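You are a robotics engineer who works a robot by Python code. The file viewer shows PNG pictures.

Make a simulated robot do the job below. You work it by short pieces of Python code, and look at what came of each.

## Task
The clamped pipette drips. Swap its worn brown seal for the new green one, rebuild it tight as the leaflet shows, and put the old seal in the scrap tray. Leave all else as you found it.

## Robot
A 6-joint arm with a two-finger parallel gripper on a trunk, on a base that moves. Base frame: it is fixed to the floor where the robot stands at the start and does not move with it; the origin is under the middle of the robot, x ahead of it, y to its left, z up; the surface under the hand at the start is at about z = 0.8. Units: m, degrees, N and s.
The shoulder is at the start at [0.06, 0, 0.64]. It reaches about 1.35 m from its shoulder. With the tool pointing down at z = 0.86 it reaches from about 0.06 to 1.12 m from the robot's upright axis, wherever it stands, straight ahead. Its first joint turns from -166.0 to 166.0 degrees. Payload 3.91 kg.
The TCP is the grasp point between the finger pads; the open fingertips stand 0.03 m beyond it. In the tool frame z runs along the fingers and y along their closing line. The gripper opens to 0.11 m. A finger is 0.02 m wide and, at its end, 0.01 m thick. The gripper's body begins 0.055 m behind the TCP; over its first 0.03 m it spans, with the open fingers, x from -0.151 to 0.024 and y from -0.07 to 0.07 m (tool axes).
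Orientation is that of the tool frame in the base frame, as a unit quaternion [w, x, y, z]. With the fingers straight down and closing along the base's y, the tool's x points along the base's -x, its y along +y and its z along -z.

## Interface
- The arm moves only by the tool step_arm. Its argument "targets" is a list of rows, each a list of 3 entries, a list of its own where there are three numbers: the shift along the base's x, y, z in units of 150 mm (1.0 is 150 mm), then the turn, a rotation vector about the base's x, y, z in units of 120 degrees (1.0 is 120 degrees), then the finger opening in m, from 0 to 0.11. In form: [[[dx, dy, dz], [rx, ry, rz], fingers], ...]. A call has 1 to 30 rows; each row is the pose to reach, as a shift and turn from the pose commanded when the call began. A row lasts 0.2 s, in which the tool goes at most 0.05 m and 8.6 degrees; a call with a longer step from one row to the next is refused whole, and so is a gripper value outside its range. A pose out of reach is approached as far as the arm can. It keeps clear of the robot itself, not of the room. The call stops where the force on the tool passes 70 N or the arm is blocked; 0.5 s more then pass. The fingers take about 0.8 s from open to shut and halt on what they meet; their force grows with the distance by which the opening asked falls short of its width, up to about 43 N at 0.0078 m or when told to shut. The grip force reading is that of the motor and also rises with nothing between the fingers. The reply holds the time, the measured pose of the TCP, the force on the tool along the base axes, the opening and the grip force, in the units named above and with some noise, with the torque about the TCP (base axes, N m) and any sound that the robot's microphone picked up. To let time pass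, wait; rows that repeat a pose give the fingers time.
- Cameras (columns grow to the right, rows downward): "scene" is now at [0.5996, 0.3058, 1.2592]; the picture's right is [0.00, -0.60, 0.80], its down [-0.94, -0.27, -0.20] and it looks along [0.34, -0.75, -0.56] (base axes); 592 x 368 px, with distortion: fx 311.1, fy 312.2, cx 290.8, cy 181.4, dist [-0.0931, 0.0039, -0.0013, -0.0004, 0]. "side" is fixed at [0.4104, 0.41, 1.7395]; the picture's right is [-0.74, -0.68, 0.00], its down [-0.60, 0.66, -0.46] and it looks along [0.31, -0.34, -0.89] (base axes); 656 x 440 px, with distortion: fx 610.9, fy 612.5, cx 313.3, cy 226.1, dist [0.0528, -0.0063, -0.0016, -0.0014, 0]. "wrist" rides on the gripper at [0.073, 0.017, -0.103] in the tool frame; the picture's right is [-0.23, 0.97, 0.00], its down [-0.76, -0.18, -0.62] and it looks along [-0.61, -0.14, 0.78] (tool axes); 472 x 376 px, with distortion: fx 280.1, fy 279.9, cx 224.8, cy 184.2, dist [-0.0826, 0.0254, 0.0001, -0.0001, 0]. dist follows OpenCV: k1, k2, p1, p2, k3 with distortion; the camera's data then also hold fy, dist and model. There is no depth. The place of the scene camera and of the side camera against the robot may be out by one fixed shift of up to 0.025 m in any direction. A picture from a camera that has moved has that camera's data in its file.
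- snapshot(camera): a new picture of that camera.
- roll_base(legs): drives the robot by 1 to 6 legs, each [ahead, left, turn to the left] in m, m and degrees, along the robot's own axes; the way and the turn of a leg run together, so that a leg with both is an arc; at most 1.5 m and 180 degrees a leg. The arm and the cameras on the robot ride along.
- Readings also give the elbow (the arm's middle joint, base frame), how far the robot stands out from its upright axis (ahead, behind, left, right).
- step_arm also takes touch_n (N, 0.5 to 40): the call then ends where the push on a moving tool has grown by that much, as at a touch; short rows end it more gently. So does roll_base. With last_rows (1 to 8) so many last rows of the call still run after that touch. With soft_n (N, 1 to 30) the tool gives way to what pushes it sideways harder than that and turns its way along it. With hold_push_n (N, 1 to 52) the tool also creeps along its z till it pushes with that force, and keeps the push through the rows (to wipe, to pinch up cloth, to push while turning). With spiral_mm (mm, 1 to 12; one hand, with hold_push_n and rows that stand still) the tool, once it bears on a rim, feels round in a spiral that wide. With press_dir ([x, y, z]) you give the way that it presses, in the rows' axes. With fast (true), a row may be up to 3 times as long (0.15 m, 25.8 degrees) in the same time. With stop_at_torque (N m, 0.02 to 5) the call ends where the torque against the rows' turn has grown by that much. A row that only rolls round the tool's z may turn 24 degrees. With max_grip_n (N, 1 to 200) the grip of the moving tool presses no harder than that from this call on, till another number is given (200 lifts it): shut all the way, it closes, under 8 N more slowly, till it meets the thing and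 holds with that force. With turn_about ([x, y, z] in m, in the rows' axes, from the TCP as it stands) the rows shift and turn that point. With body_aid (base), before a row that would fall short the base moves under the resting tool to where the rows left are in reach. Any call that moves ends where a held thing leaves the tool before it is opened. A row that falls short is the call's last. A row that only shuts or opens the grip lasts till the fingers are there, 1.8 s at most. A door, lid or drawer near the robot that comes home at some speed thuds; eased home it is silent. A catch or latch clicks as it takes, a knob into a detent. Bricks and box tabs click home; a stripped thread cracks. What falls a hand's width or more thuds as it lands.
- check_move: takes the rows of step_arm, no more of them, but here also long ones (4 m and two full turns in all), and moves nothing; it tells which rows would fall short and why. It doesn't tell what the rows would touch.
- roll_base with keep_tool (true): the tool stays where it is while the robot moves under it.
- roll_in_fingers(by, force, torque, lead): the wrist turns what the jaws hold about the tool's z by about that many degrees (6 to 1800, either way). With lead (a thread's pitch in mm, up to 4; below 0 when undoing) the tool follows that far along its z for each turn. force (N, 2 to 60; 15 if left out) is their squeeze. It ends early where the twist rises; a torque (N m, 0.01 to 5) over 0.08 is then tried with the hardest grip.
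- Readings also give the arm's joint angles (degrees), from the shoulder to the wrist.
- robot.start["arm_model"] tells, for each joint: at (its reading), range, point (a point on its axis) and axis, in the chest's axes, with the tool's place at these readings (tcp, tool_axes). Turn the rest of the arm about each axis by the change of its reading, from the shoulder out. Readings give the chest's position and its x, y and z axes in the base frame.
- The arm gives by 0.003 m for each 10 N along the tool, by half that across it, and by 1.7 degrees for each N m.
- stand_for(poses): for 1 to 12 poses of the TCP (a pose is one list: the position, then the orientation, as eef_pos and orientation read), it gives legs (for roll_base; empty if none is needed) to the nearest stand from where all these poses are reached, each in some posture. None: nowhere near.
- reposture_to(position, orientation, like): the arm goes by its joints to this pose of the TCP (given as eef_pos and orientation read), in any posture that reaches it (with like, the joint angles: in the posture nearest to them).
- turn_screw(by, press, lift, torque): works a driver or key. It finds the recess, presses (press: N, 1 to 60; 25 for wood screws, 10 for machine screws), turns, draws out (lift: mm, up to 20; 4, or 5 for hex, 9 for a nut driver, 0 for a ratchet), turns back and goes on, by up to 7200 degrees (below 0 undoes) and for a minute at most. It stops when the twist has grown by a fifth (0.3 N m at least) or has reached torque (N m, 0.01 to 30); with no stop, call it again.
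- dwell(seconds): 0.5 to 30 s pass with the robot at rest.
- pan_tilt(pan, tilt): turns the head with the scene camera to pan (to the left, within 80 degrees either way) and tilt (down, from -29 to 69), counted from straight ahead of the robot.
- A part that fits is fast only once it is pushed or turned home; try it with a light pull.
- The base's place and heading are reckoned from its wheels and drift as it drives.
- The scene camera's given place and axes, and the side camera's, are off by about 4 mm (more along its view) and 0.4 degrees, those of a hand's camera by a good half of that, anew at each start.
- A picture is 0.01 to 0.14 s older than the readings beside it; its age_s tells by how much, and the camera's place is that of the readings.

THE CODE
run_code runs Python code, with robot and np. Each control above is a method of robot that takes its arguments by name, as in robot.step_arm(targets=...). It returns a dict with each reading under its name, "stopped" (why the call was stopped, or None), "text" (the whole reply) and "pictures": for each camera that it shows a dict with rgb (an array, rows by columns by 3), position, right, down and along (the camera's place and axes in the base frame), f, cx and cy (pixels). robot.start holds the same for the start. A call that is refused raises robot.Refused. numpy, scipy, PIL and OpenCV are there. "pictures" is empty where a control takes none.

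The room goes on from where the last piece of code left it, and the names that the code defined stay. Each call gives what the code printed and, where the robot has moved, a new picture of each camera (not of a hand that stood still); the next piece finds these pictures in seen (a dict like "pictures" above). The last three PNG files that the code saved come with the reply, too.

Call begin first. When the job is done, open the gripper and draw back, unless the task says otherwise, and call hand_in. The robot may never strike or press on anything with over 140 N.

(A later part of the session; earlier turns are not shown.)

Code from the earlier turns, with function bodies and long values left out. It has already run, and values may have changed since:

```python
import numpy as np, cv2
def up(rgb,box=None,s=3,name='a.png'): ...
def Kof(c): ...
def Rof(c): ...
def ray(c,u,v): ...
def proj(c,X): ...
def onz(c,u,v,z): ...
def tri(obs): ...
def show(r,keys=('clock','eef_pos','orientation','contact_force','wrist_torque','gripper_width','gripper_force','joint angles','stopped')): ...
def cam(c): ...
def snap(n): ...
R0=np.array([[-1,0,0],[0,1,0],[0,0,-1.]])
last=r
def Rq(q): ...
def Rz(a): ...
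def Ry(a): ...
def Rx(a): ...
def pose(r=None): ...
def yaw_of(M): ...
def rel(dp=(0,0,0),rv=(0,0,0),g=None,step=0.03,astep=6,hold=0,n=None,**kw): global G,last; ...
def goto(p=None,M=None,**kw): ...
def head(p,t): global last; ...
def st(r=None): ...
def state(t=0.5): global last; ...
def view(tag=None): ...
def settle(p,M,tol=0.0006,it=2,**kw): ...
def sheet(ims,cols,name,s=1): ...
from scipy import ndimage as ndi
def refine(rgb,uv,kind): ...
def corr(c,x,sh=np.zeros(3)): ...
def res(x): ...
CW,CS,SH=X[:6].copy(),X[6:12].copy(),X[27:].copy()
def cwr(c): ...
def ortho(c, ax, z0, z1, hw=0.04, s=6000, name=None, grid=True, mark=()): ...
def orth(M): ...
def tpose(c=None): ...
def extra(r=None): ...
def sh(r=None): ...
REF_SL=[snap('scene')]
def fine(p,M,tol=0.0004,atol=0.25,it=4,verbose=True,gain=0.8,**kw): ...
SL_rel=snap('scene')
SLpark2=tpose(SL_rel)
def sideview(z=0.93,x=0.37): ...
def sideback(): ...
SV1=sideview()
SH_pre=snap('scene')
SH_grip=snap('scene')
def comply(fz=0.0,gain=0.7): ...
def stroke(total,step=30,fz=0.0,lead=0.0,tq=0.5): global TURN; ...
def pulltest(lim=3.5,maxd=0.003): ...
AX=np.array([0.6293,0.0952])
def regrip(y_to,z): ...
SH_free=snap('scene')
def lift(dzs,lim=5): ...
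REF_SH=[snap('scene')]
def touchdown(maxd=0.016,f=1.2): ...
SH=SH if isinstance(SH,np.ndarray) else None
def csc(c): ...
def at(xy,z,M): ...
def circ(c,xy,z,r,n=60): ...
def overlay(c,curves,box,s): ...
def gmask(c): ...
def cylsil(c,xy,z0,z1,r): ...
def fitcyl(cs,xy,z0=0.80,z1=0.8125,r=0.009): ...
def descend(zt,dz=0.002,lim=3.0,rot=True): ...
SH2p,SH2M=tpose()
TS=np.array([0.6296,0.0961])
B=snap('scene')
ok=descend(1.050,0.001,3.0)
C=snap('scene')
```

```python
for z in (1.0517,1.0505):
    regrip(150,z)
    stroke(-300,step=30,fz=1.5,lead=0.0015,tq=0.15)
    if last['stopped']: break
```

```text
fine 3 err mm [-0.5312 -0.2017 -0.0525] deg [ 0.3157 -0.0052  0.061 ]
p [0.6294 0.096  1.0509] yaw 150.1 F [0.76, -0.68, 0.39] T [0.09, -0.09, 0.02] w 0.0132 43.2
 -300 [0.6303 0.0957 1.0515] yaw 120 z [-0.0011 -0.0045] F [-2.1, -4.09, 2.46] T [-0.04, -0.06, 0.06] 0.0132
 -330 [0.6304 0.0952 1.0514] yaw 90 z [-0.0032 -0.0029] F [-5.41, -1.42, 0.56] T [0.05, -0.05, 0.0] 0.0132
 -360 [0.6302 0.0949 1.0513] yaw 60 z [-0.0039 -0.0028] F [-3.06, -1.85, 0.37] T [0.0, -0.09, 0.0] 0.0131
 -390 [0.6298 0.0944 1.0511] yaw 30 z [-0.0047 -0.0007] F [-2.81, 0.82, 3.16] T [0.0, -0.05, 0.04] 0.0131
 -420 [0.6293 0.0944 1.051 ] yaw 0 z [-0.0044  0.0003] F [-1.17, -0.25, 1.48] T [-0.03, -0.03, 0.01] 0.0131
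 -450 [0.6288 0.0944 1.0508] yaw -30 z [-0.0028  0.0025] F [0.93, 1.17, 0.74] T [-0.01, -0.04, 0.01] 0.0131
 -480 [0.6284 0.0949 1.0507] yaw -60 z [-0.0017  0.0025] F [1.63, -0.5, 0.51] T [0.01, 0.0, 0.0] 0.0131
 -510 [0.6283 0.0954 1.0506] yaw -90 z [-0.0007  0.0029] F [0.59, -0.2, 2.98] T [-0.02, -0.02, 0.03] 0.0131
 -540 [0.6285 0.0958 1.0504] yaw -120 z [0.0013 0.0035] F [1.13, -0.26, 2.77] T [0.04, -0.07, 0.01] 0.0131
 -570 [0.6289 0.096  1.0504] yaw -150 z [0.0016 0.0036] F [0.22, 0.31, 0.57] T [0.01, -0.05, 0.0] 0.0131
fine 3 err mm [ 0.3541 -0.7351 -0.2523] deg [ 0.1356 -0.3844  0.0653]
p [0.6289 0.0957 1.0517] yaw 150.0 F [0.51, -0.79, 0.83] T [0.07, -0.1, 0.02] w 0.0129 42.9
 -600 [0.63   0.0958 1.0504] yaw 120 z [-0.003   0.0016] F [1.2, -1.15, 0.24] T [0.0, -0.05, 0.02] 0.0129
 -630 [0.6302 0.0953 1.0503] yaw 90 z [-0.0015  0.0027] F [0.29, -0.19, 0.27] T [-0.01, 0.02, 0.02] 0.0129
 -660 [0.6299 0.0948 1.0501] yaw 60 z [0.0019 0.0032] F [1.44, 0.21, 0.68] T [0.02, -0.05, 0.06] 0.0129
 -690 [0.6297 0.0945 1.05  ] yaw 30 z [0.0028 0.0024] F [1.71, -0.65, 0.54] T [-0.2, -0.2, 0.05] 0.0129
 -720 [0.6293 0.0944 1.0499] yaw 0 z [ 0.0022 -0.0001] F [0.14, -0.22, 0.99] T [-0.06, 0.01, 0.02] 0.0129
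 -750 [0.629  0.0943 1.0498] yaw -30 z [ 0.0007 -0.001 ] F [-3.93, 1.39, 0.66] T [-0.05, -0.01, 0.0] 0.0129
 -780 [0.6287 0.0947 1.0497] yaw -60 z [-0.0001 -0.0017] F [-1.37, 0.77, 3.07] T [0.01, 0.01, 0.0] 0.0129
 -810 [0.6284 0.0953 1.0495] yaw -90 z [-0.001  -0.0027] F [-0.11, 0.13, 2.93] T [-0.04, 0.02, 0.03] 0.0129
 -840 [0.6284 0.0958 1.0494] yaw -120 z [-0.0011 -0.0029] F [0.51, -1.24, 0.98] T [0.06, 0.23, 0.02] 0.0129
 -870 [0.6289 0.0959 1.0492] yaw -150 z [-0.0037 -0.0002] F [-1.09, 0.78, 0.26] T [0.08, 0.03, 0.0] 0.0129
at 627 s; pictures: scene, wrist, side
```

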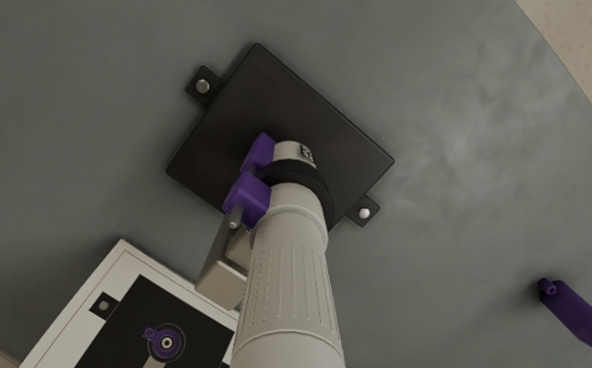

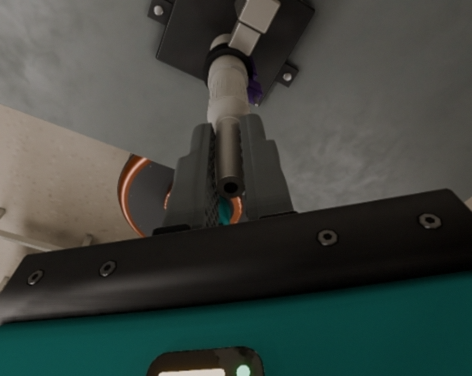

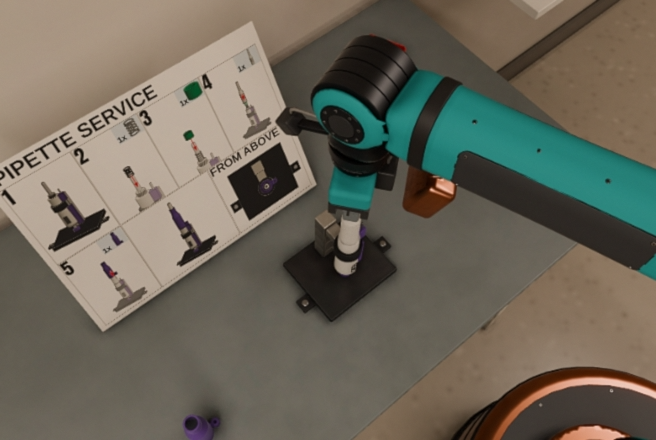

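```python
regrip(150,1.0493)
stroke(-150,step=30,fz=1.0,lead=0.0015,tq=0.15)
def tq_mean(n=3):
    t=[last['wrist_torque'][2]]
    for i in range(n-1): t.append(state()['wrist_torque'][2])
    return np.mean(t)
IM=[]
for i in range(25):
    stroke(-4,step=4,fz=1.0,lead=0.0015,tq=0.35); IM.append(snap('scene')['rgb'])
    if last['stopped'] or last['wrist_torque'][2]>0.17: break
print(tq_mean())
```

```text
fine 3 err mm [-0.3505  0.0511  0.3587] deg [ 0.0698 -0.1648 -0.0302]
p [0.6308 0.0942 1.0489] yaw 150.1 F [1.81, 0.82, 1.03] T [-0.02, -0.1, 0.03] w 0.0133 43.2
 -900 [0.63   0.0957 1.0486] yaw 120 z [0.0019 0.0032] F [-0.76, 1.0, 0.61] T [0.16, 0.09, -0.01] 0.0133
 -930 [0.6302 0.0953 1.0486] yaw 90 z [0.0027 0.0011] F [-1.04, -1.45, 0.16] T [0.01, -0.06, 0.05] 0.0133
 -960 [0.63   0.095  1.0484] yaw 60 z [ 0.0037 -0.001 ] F [0.46, -5.35, -0.2] T [0.01, -0.05, -0.03] 0.0133
 -990 [0.6295 0.0947 1.0483] yaw 30 z [ 0.004  -0.0029] F [1.24, -1.89, -0.11] T [0.0, -0.05, 0.01] 0.0133
-1020 [0.6292 0.0945 1.0482] yaw 0 z [ 0.0014 -0.0037] F [-0.45, -0.25, 0.2] T [0.0, -0.03, 0.08] 0.0133
-1024 [0.6291 0.0945 1.0482] yaw -4 z [ 0.0013 -0.0044] F [-0.64, -1.02, 0.03] T [0.01, -0.02, 0.0] 0.0133
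-1028 [0.6291 0.0946 1.0481] yaw -8 z [ 0.0014 -0.0048] F [-0.01, -1.58, 2.84] T [-0.01, 0.0, 0.02] 0.0133
-1032 [0.6291 0.0945 1.0481] yaw -12 z [ 0.0004 -0.0048] F [-3.03, -1.78, 3.16] T [0.03, -0.05, 0.02] 0.0133
-1036 [0.629  0.0945 1.0481] yaw -16 z [ 0.0005 -0.0036] F [-0.54, 0.23, 0.96] T [0.04, -0.04, 0.04] 0.0133
-1040 [0.6289 0.0944 1.0481] yaw -20 z [ 0.001 -0.003] F [0.28, 0.99, 0.76] T [0.05, -0.06, 0.03] 0.0133
-1044 [0.6287 0.0944 1.0481] yaw -24 z [ 0.0011 -0.0031] F [1.02, 1.25, 0.26] T [0.01, -0.07, 0.01] 0.0133
-1048 [0.6287 0.0945 1.0481] yaw -28 z [ 0.0011 -0.0034] F [1.58, 0.59, 0.64] T [0.02, -0.04, 0.0] 0.0133
-1052 [0.6288 0.0945 1.048 ] yaw -32 z [-0.001  -0.0031] F [-0.88, 1.03, 0.51] T [0.06, 0.01, 0.01] 0.0133
-1056 [0.6287 0.0945 1.0481] yaw -36 z [-0.0004 -0.0034] F [0.39, 0.73, 0.98] T [0.0, -0.09, 0.04] 0.0133
-1060 [0.6289 0.0947 1.048 ] yaw -40 z [-0.0022 -0.0043] F [-2.99, -0.53, 0.35] T [-0.01, 0.01, 0.06] 0.0133
-1064 [0.6286 0.0948 1.048 ] yaw -44 z [-0.0006 -0.0047] F [0.38, -0.56, 2.67] T [0.0, -0.04, 0.12] 0.0133
-1068 [0.6285 0.0949 1.048 ] yaw -47 z [-0.0005 -0.0047] F [1.31, -1.13, 0.91] T [0.04, -0.07, 0.18] 0.0133
0.16333333333333333
at 662 s; pictures: scene, wrist, side
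```

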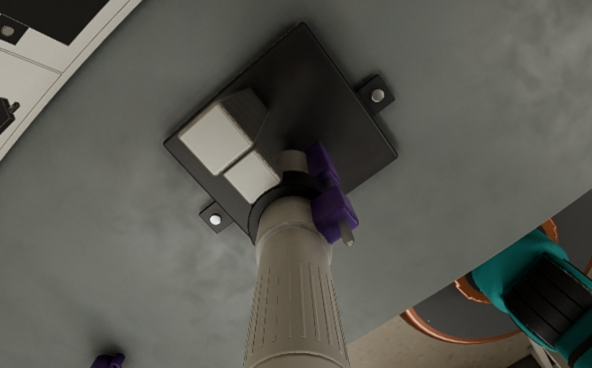

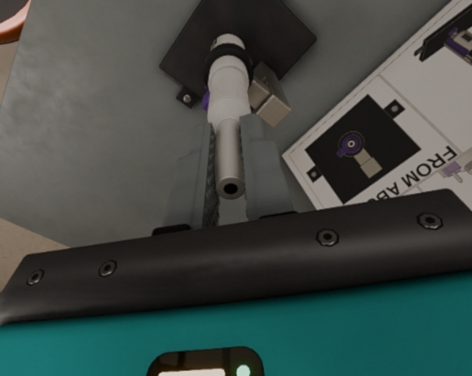

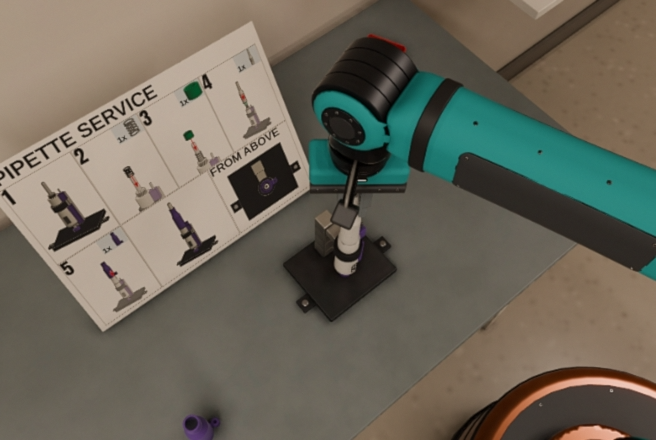

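```python
def ribs(c):
    # unwrap the knurled band of the shaft against the tool's yaw
    p,M=tpose(c); cc=corr(c,CS,SH); a0=np.arctan2(-M[1,0],-M[0,0])
    aa,zz=np.meshgrid(a0+np.radians(np.linspace(-45,45,361)),np.linspace(0.992,0.965,60))
    q=proj(cc,np.stack([AX[0]+0.013*np.cos(aa),AX[1]+0.013*np.sin(aa),zz],-1).reshape(-1,3)).reshape(60,361,2).astype(np.float32)
    im=cv2.remap(np.asarray(c['rgb']).mean(2).astype(np.float32),q[...,0],q[...,1],cv2.INTER_CUBIC)
    im=im-ndi.gaussian_filter(im,(0,10)); return np.repeat(np.clip(128+im*12,0,255).astype(np.uint8)[...,None],3,2)
RB=[ribs(snap('scene'))]
for i in range(5):
    stroke(-3,step=3,fz=1.0,lead=0.0015,tq=0.3); t=tq_mean(4); print('   mean torque',round(t,3)); RB.append(ribs(snap('scene')))
    if t>0.36: break
sheet(RB,1,'a.png',3)
```

```text
-1071 [0.6286 0.0948 1.048 ] yaw -51 z [-0.0016 -0.0044] F [-0.3, 0.06, 0.48] T [0.0, -0.09, 0.16] 0.0133
   mean torque 0.153
-1074 [0.6284 0.0947 1.0479] yaw -53 z [-0.0008 -0.0029] F [2.55, 1.88, 2.9] T [0.03, 0.01, 0.17] 0.0133
   mean torque 0.188
-1077 [0.6286 0.0948 1.048 ] yaw -56 z [-0.002  -0.0027] F [-0.06, 1.33, 0.77] T [0.02, 0.0, 0.2] 0.0133
   mean torque 0.173
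-1080 [0.6286 0.0949 1.0479] yaw -59 z [-0.0025 -0.0028] F [-0.68, 0.89, 2.13] T [0.01, 0.0, 0.22] 0.0133
   mean torque 0.198
-1083 [0.6286 0.0948 1.0479] yaw -62 z [-0.0037 -0.0027] F [-0.86, 0.51, 0.97] T [0.01, -0.04, 0.27] 0.0134
   mean torque 0.218
at 674 s; pictures: scene, wrist, side, a.png
```

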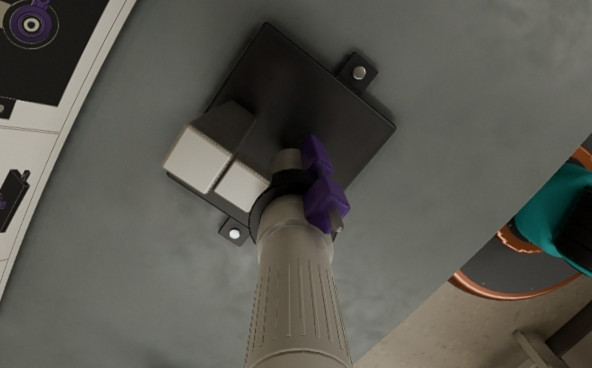

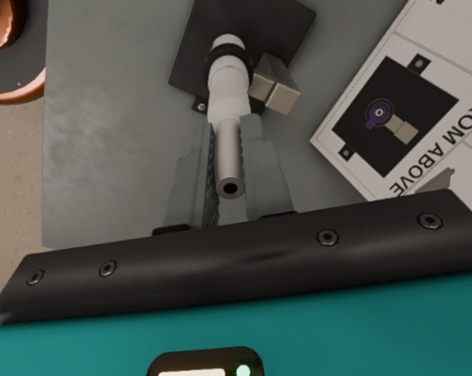

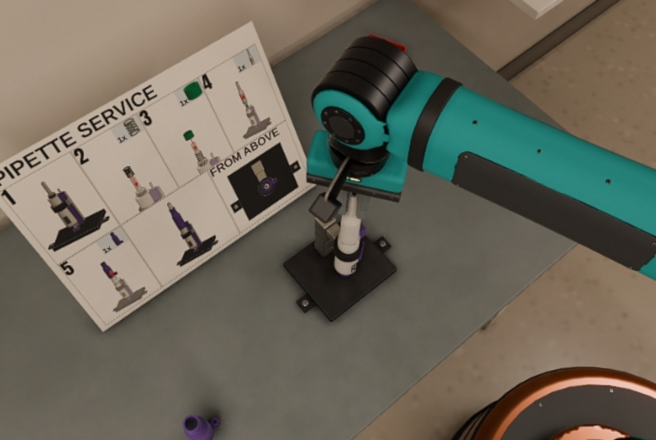

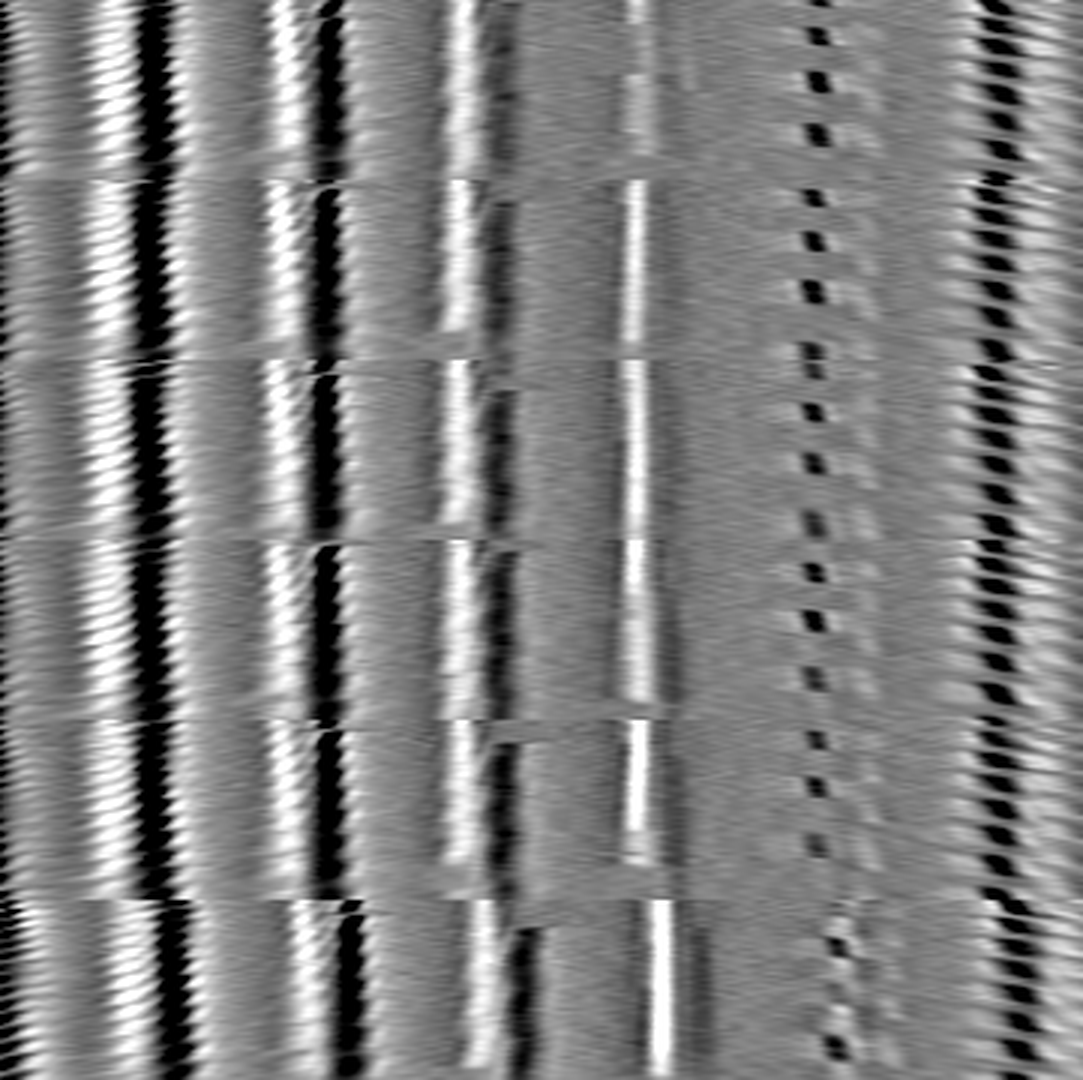

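```python
def ribsW(c,a0):
    cc=corr(c,CS,SH)
    aa,zz=np.meshgrid(np.radians(a0+np.linspace(-45,45,361)),np.linspace(0.992,0.965,40))
    q=proj(cc,np.stack([AX[0]+0.013*np.cos(aa),AX[1]+0.013*np.sin(aa),zz],-1).reshape(-1,3)).reshape(40,361,2).astype(np.float32)
    im=cv2.remap(np.asarray(c['rgb']).mean(2).astype(np.float32),q[...,0],q[...,1],cv2.INTER_CUBIC)
    im=im-ndi.gaussian_filter(im,(0,10)); return np.repeat(np.clip(128+im*12,0,255).astype(np.uint8)[...,None],3,2)
RB=[ribsW(snap('scene'),-68)]
for i in range(3):
    stroke(-3,step=3,fz=1.0,lead=0.0,tq=0.3); t=tq_mean(4); print('   mean torque',round(t,3)); RB.append(ribsW(snap('scene'),-68))
    if t>0.36: break
sheet(RB,1,'a.png',3)
rel(g=0.020,hold=1); rel(g=0.04,hold=1)
p,M=tpose(SH_pre); rel(rv=[0,0,-130-yaw_of(pose()[1])],astep=10,hold=1); fine(p,M,it=3)
NOW=snap('scene')
sheet([ribsW(SH_pre,-130),ribsW(NOW,-130),ribsW(SH_grip,-130)],1,'b.png',3)
sheet([i[130:368,200:400] for i in (SH_pre['rgb'],NOW['rgb'])],2,'c.png',3.5)
```

```text
-1086 [0.6285 0.0952 1.0479] yaw -65 z [-0.0035 -0.0027] F [0.16, -1.29, 0.72] T [0.0, -0.06, 0.27] 0.0134
   mean torque 0.252
-1089 [0.6285 0.0952 1.0479] yaw -69 z [-0.0041 -0.002 ] F [-0.2, -0.23, 0.8] T [0.02, -0.02, 0.18] 0.0134
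   mean torque 0.212
-1092 [0.6286 0.0951 1.0479] yaw -71 z [-0.0047 -0.0012] F [0.01, -0.52, 0.64] T [0.01, -0.02, 0.17] 0.0134
   mean torque 0.178
fine 3 err mm [-0.0223  0.0271  0.7459] deg [0.2851 0.0206 0.3463]
at 690 s; pictures: scene, wrist, side, a.png, b.png, c.png
```

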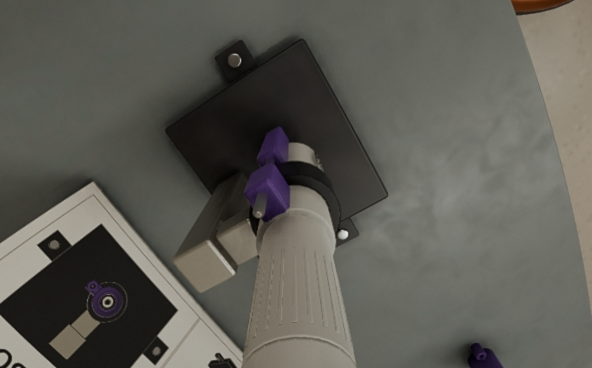

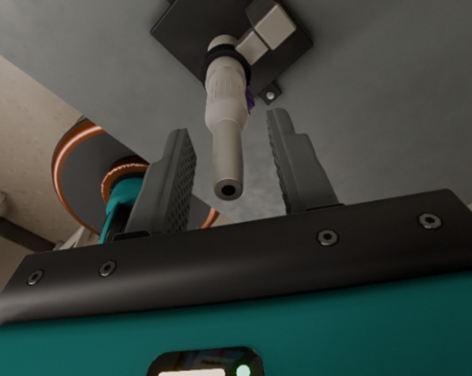

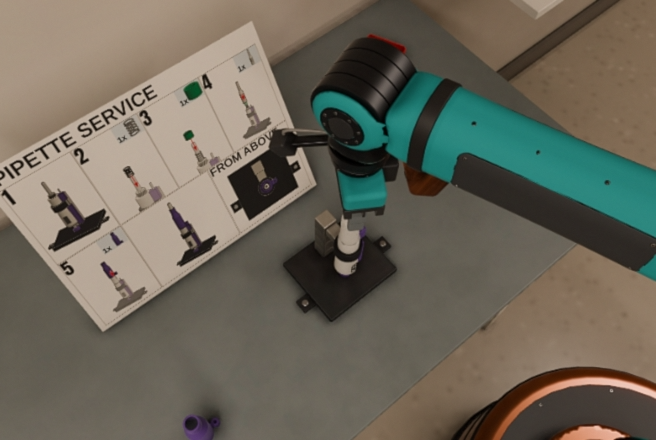

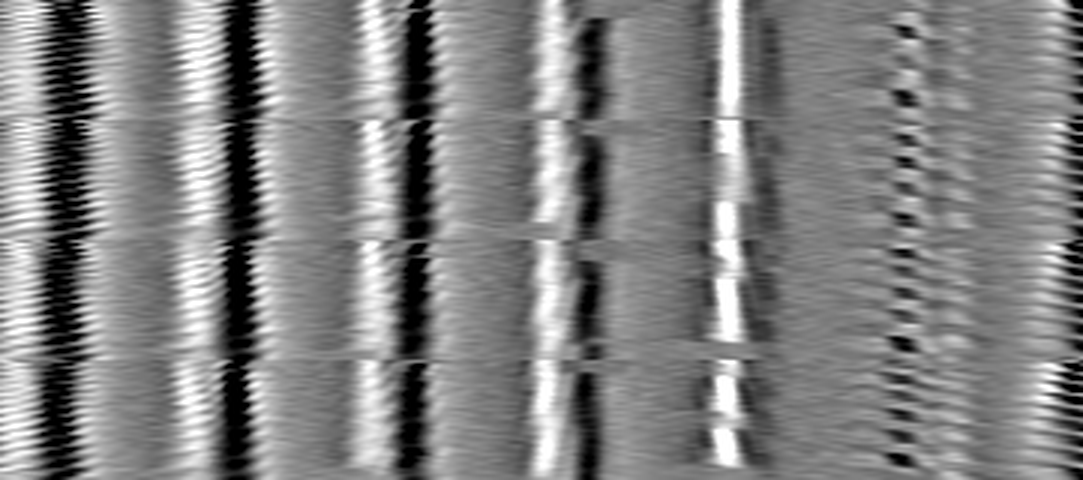

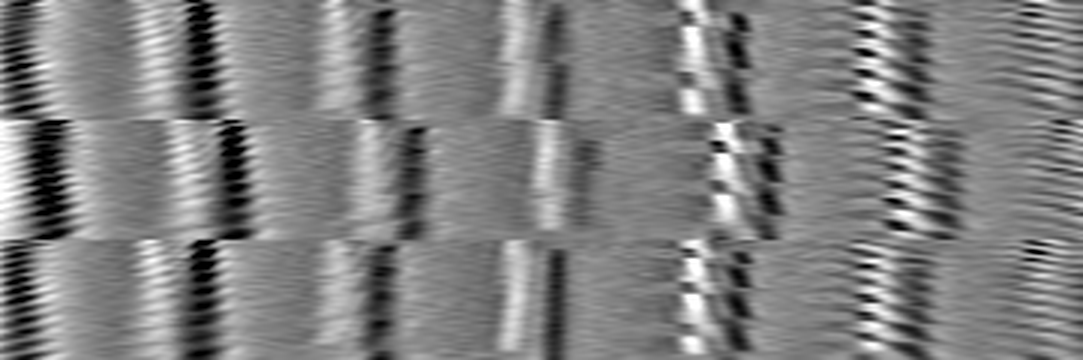

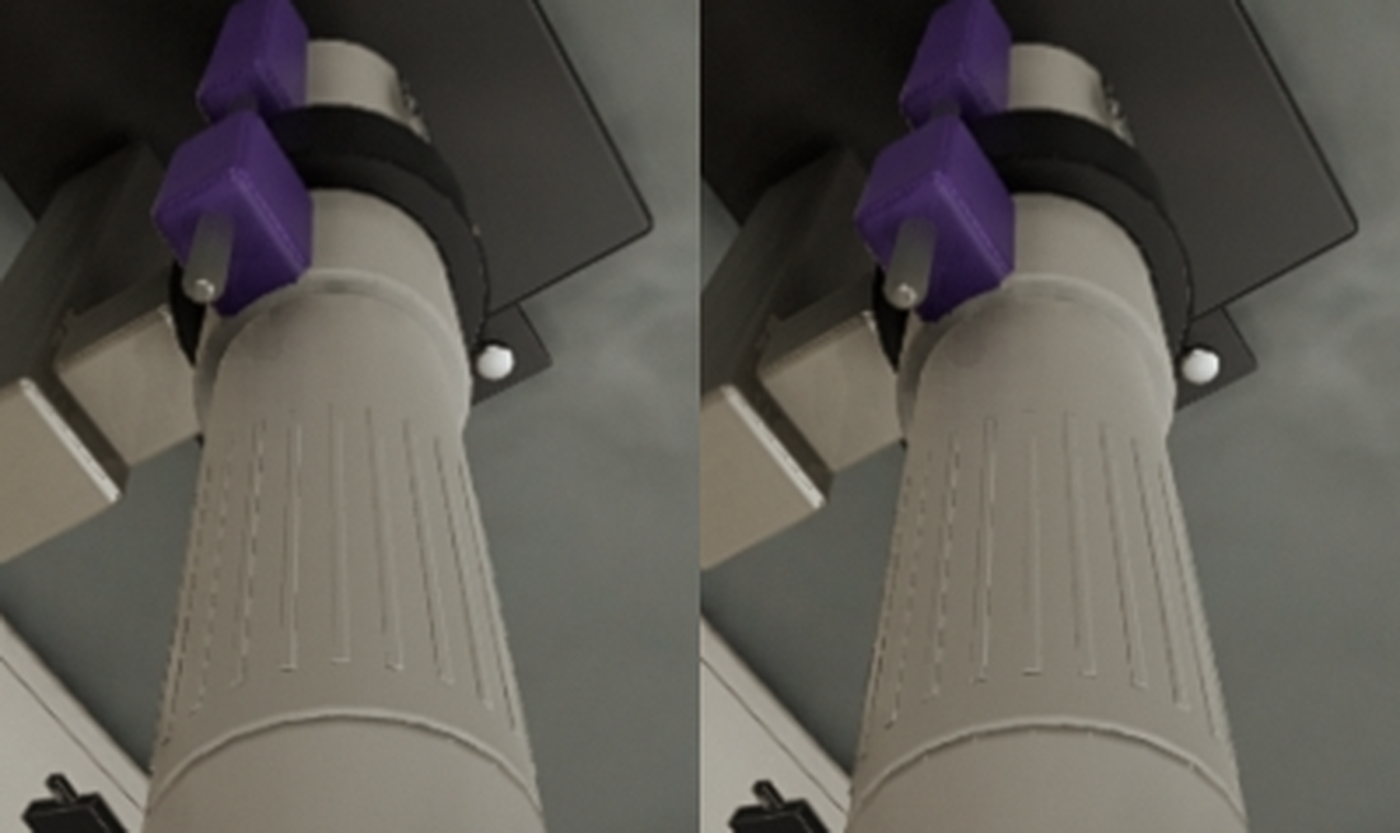

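```python
M=Rz(-122)@R0
rel(g=0.046,hold=1)
goto(at(AX,1.047,M),M,hold=1)
rel([0,0,-0.029],step=0.003,hold=2,touch_n=2.5); sh()
fine(at(AX,1.0178,M),M,it=3,gain=0.6,touch_n=2.5); sh()
rel(g=0.033,hold=1); rel(g=0.0,hold=3); state(0.7); sh()
def ribsW(c,a0,zt=0.980,zb=0.960):
    cc=corr(c,CS,SH)
    aa,zz=np.meshgrid(np.radians(a0+np.linspace(-45,45,361)),np.linspace(zt,zb,30))
    q=proj(cc,np.stack([AX[0]+0.013*np.cos(aa),AX[1]+0.013*np.sin(aa),zz],-1).reshape(-1,3)).reshape(30,361,2).astype(np.float32)
    im=cv2.remap(np.asarray(c['rgb']).mean(2).astype(np.float32),q[...,0],q[...,1],cv2.INTER_CUBIC)
    im=im-ndi.gaussian_filter(im,(0,10)); return np.repeat(np.clip(128+im*12,0,255).astype(np.uint8)[...,None],3,2)
RB=[ribsW(SH_pre,-130,0.972,0.96),ribsW(snap('scene'),-130,0.972,0.96)]
if last['gripper_width']>0.022:
  for i in range(5):
    stroke(-1.5,step=1.5,fz=0.5,lead=0.0,tq=0.3); t=tq_mean(4); print('   mean torque',round(t,3)); RB.append(ribsW(snap('scene'),-130,0.972,0.96))
    if t>0.33: break
sheet(RB,1,'a.png',3)
```

```text
p [0.6292 0.0959 1.019 ] yaw -121.8 F [0.18, -0.22, -0.05] T [-0.01, 0.0, -0.03] w 0.0463 0.2
fine 3 err mm [-0.5115 -0.1014 -0.3659] deg [-0.0192  0.1199 -0.1197]
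p [0.6296 0.095  1.0185] yaw -121.8 F [-0.11, 0.09, -0.03] T [0.01, 0.0, -0.01] w 0.0463 0.0
p [0.6291 0.095  1.0192] yaw -121.8 F [0.98, -0.32, 0.09] T [-0.01, 0.02, 0.0] w 0.0244 43.2
STOP: stopped in row 3: the torque grew by the amount asked; the commanded pose is now the measured one
-1094 [0.6285 0.0956 1.0188] yaw -122 z [-0.0014  0.0004] F [-1.29, 0.68, 0.49] T [0.01, -0.02, -0.13] 0.0247
  >> ['stopped in row 3: the torque grew by the amount asked; the commanded pose is now the measured one']
   mean torque -0.168
STOP: stopped in row 3: the torque grew by the amount asked; the commanded pose is now the measured one
-1095 [0.6285 0.0957 1.0188] yaw -123 z [-0.0028 -0.0001] F [-0.62, 1.62, -0.09] T [-0.04, 0.01, -0.02] 0.0247
  >> ['stopped in row 3: the torque grew by the amount asked; the commanded pose is now the measured one']
   mean torque -0.012
STOP: stopped in row 3: the torque grew by the amount asked; the commanded pose is now the measured one
-1096 [0.6284 0.0956 1.0188] yaw -123 z [-0.002  -0.0006] F [0.1, 1.21, 0.57] T [0.03, -0.03, -0.05] 0.0247
  >> ['stopped in row 3: the torque grew by the amount asked; the commanded pose is now the measured one']
   mean torque -0.073
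STOP: stopped in row 3: the torque grew by the amount asked; the commanded pose is now the measured one
-1098 [0.6284 0.0956 1.0189] yaw -123 z [-0.0025 -0.0004] F [-0.32, 1.65, 0.76] T [0.02, -0.08, 0.04] 0.0247
  >> ['stopped in row 3: the torque grew by the amount asked; the commanded pose is now the measured one']
   mean torque 0.03
STOP: stopped in row 3: the torque grew by the amount asked; the commanded pose is now the measured one
-1100 [0.6285 0.0958 1.0188] yaw -124 z [-0.0026 -0.0015] F [0.82, -0.66, 0.28] T [0.03, -0.04, -0.2] 0.0247
  >> ['stopped in row 3: the torque grew by the amount asked; the commanded pose is now the measured one']
   mean torque -0.21
at 715 s; pictures: scene, wrist, side, a.png
```

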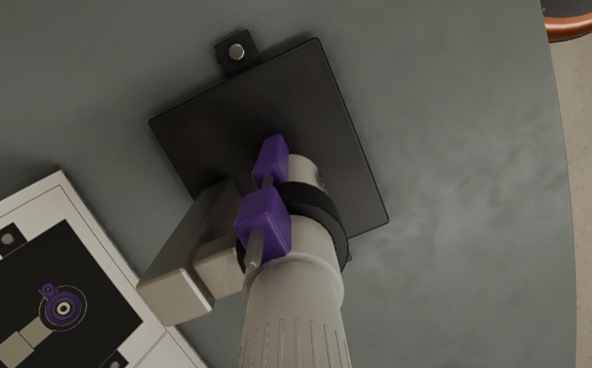

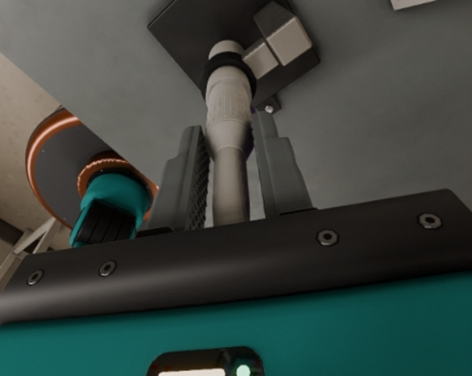

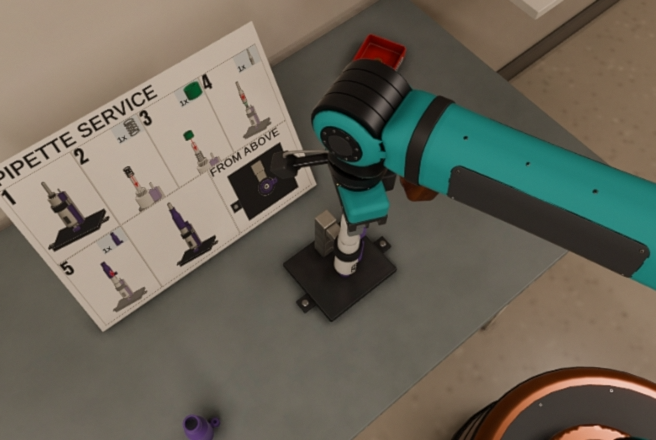

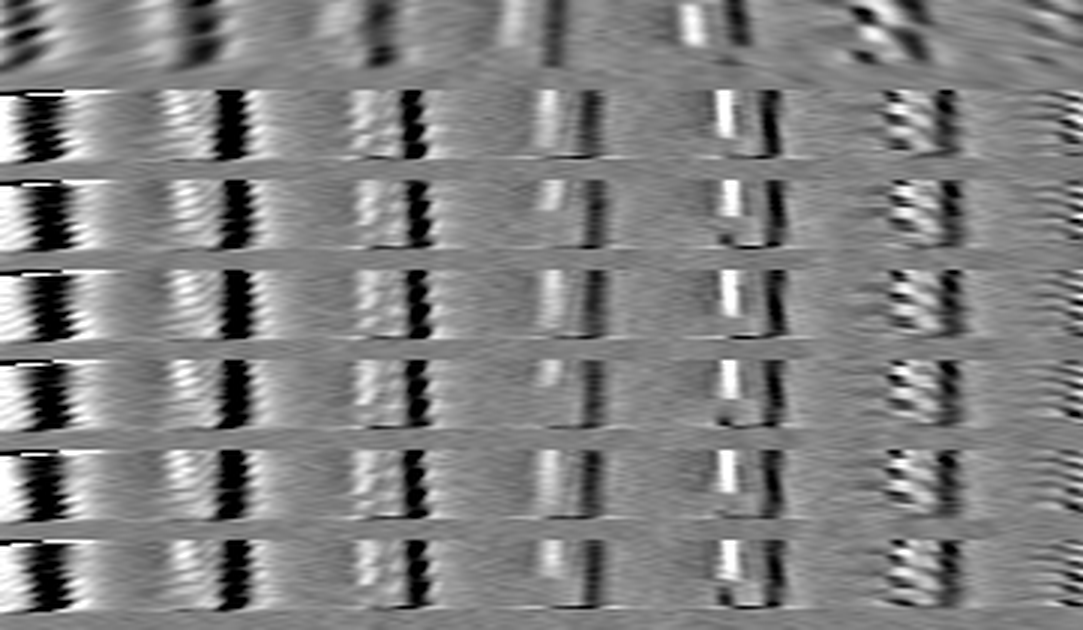

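```python
RB=[ribsW(SH_pre,-130,0.972,0.96),ribsW(snap('scene'),-130,0.972,0.96)]
for i in range(10):
    rel(rv=[0,0,-0.3],hold=3); t=tq_mean(3); print(round(yaw_of(tpose()[1]),2),'mean torque',round(t,3)); extra(); RB.append(ribsW(snap('scene'),-130,0.972,0.96))
    if t>0.30: break
rel(g=0.031,hold=1); rel(g=0.046,hold=2); sh()
RB.append(ribsW(snap('scene'),-130,0.972,0.96))
sheet(RB,1,'a.png',3)
```

```text
-123.67 mean torque -0.023
-123.84 mean torque 0.173
-123.99 mean torque 0.16
-124.04 mean torque 0.253
-124.43 mean torque 0.33
p [0.6302 0.0965 1.0194] yaw -124.8 F [0.11, -0.2, -0.06] T [-0.02, -0.01, 0.01] w 0.0456 0.0
at 726 s; pictures: scene, wrist, side, a.png
```

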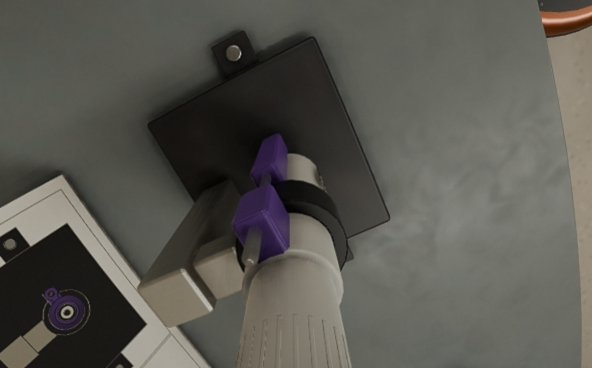

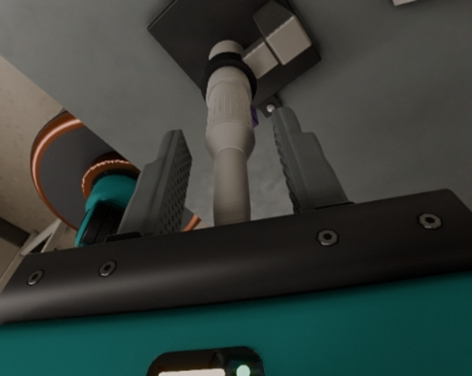

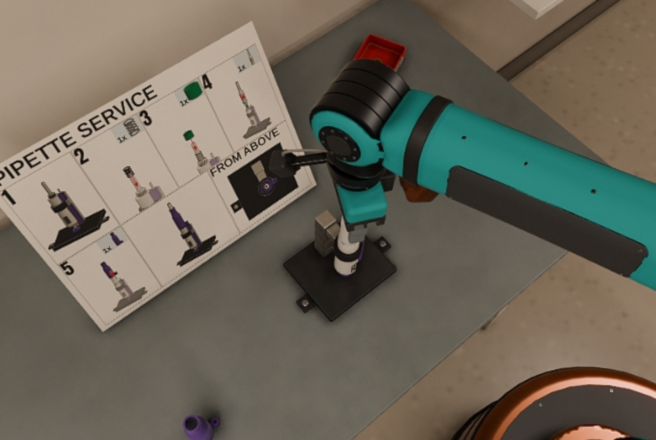

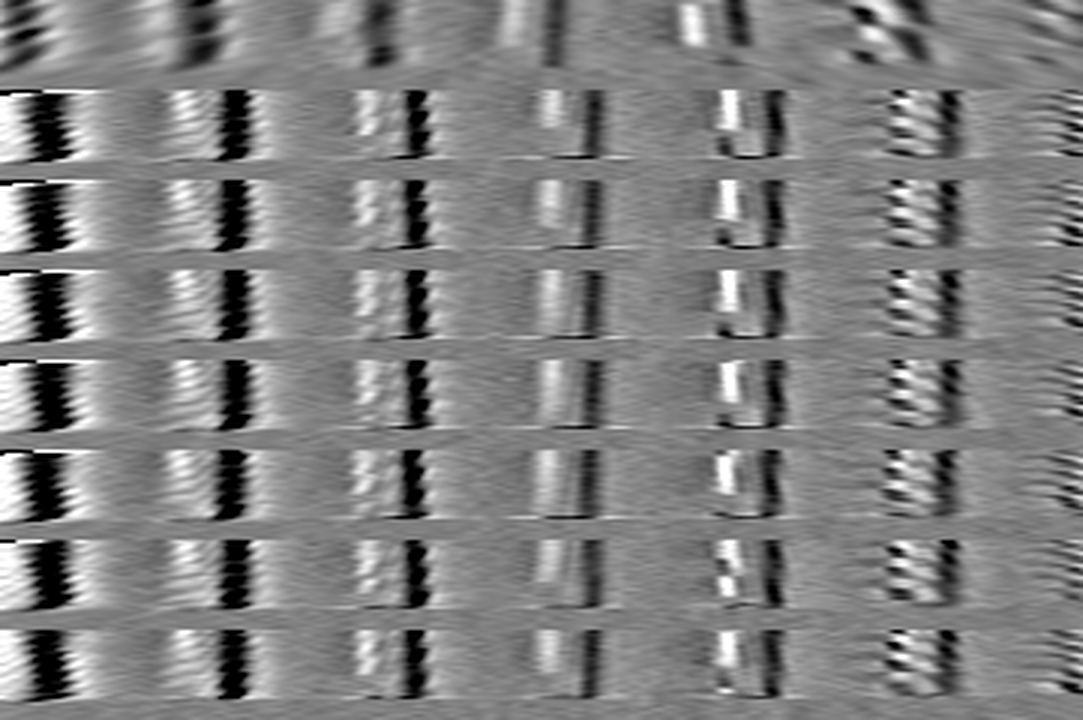

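```python
rel([0,0,0.10],step=0.008); rel([0,0,0.05])
rel(rv=[0,0,125],astep=10)
SV4=sideview(z=0.93,x=0.37)
a=ortho(csc(SV1),AX,0.91,1.08,s=7000,hw=0.035); b=ortho(csc(SV4),AX,0.91,1.08,s=7000,hw=0.035)
sheet([a,b],2,'a.png')
```

```text
at 742 s; pictures: scene, wrist, side, a.png
```

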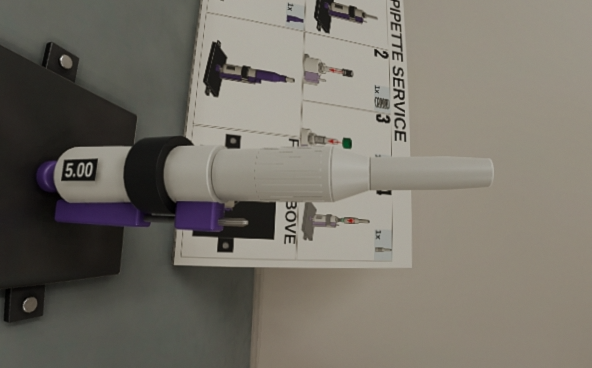

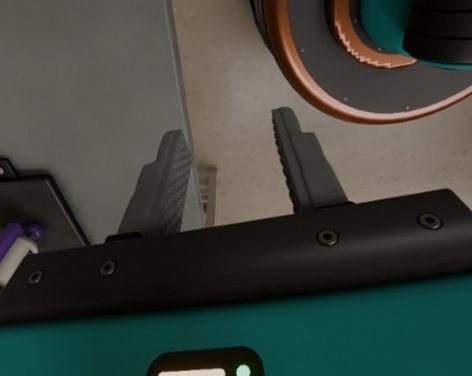

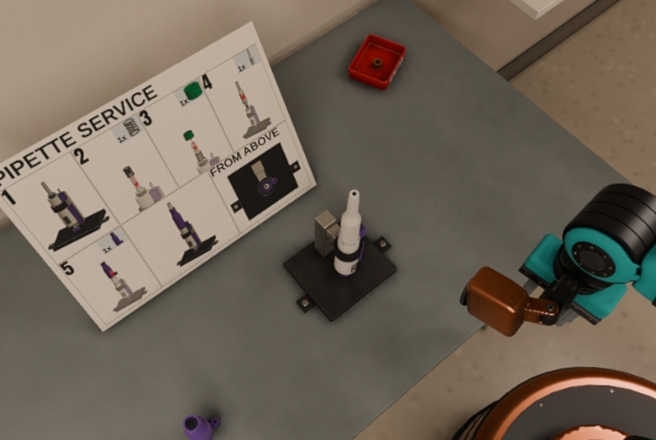

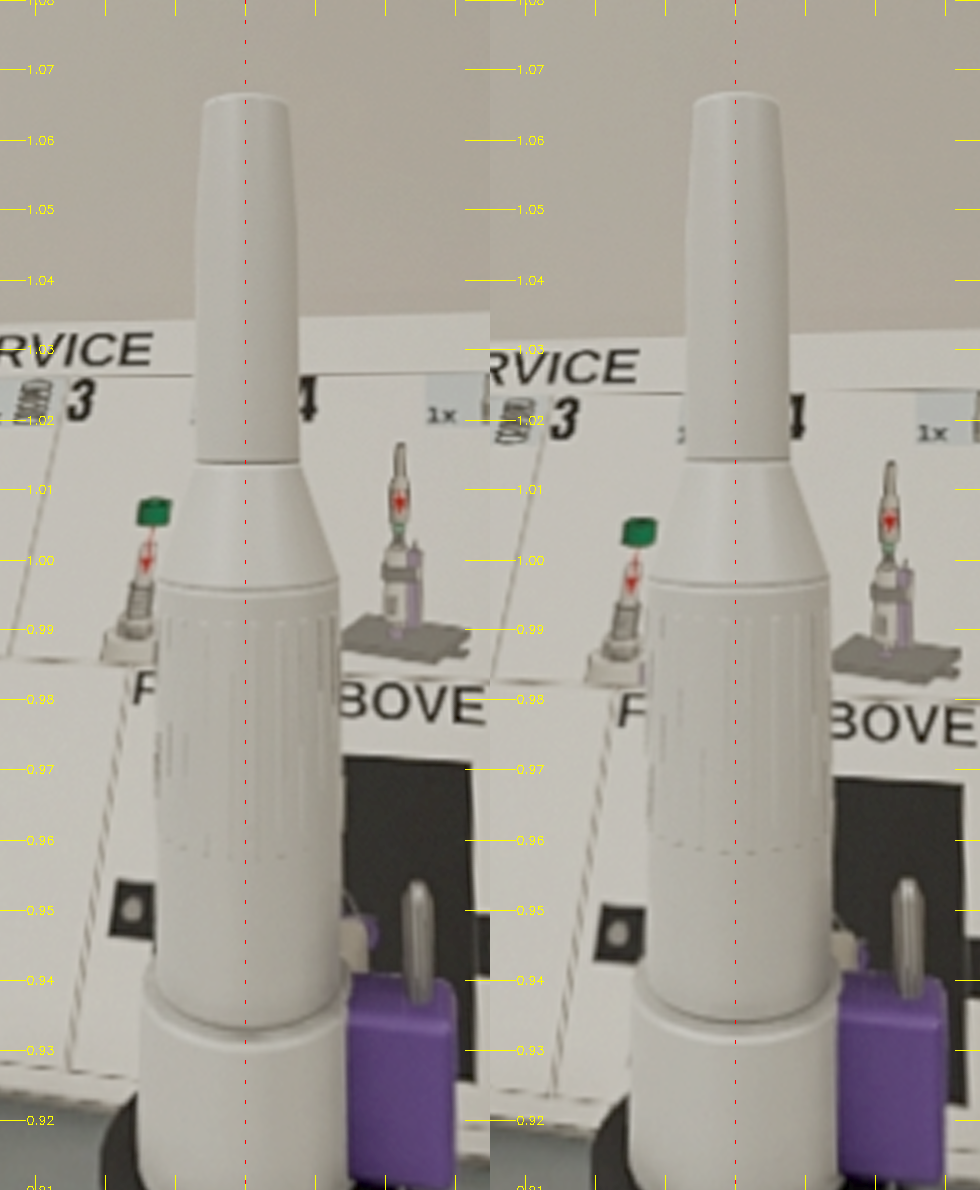

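```python
sideback()
p,M=SLpark2
goto([0.50,0.28,1.17],Rz(30)@R0,g=0.05,astep=8)
goto([p[0],p[1],1.10],M,astep=8)
goto([p[0],p[1],0.965],M,hold=1)
fine([p[0],p[1],0.96],M,it=2)
rel([0,0,p[2]-0.96],step=0.008,hold=1,touch_n=3)
fine(p,M,it=4,gain=0.6); sh(); B=snap('scene')
rel(g=0.028,hold=1); rel(g=0.0,hold=3,max_grip_n=30); state(0.7); sh()
SL2p,SL2M=tpose(); print(SL2p,SL2M[:,2])
rel([0,0,0.02],step=0.004,hold=2); C=snap('scene'); A=REF_SL[-1]
sheet([i[200:368,210:400] for i in (SL_rel['rgb'],B['rgb'],A['rgb'],C['rgb'])],2,'a.png',4)
```

```text
fine 2 err mm [ 0.34   -0.6172  0.2127] deg [0.2401 0.0157 0.3133]
fine 4 err mm [-0.0455 -0.5018  0.1443] deg [ 0.3575 -0.1001 -0.1862]
p [0.6179 0.4196 0.9054] yaw -8.8 F [-0.09, -0.12, 0.03] T [0.04, 0.02, 0.0] w 0.0497 0.1
p [0.6187 0.4197 0.9054] yaw -9.4 F [-0.26, -0.2, 0.57] T [-0.03, 0.01, 0.0] w 0.0203 27.4
[0.6188 0.4189 0.905 ] [ 0.0046 -0.0069 -1.    ]
at 769 s; pictures: scene, wrist, side, a.png
```

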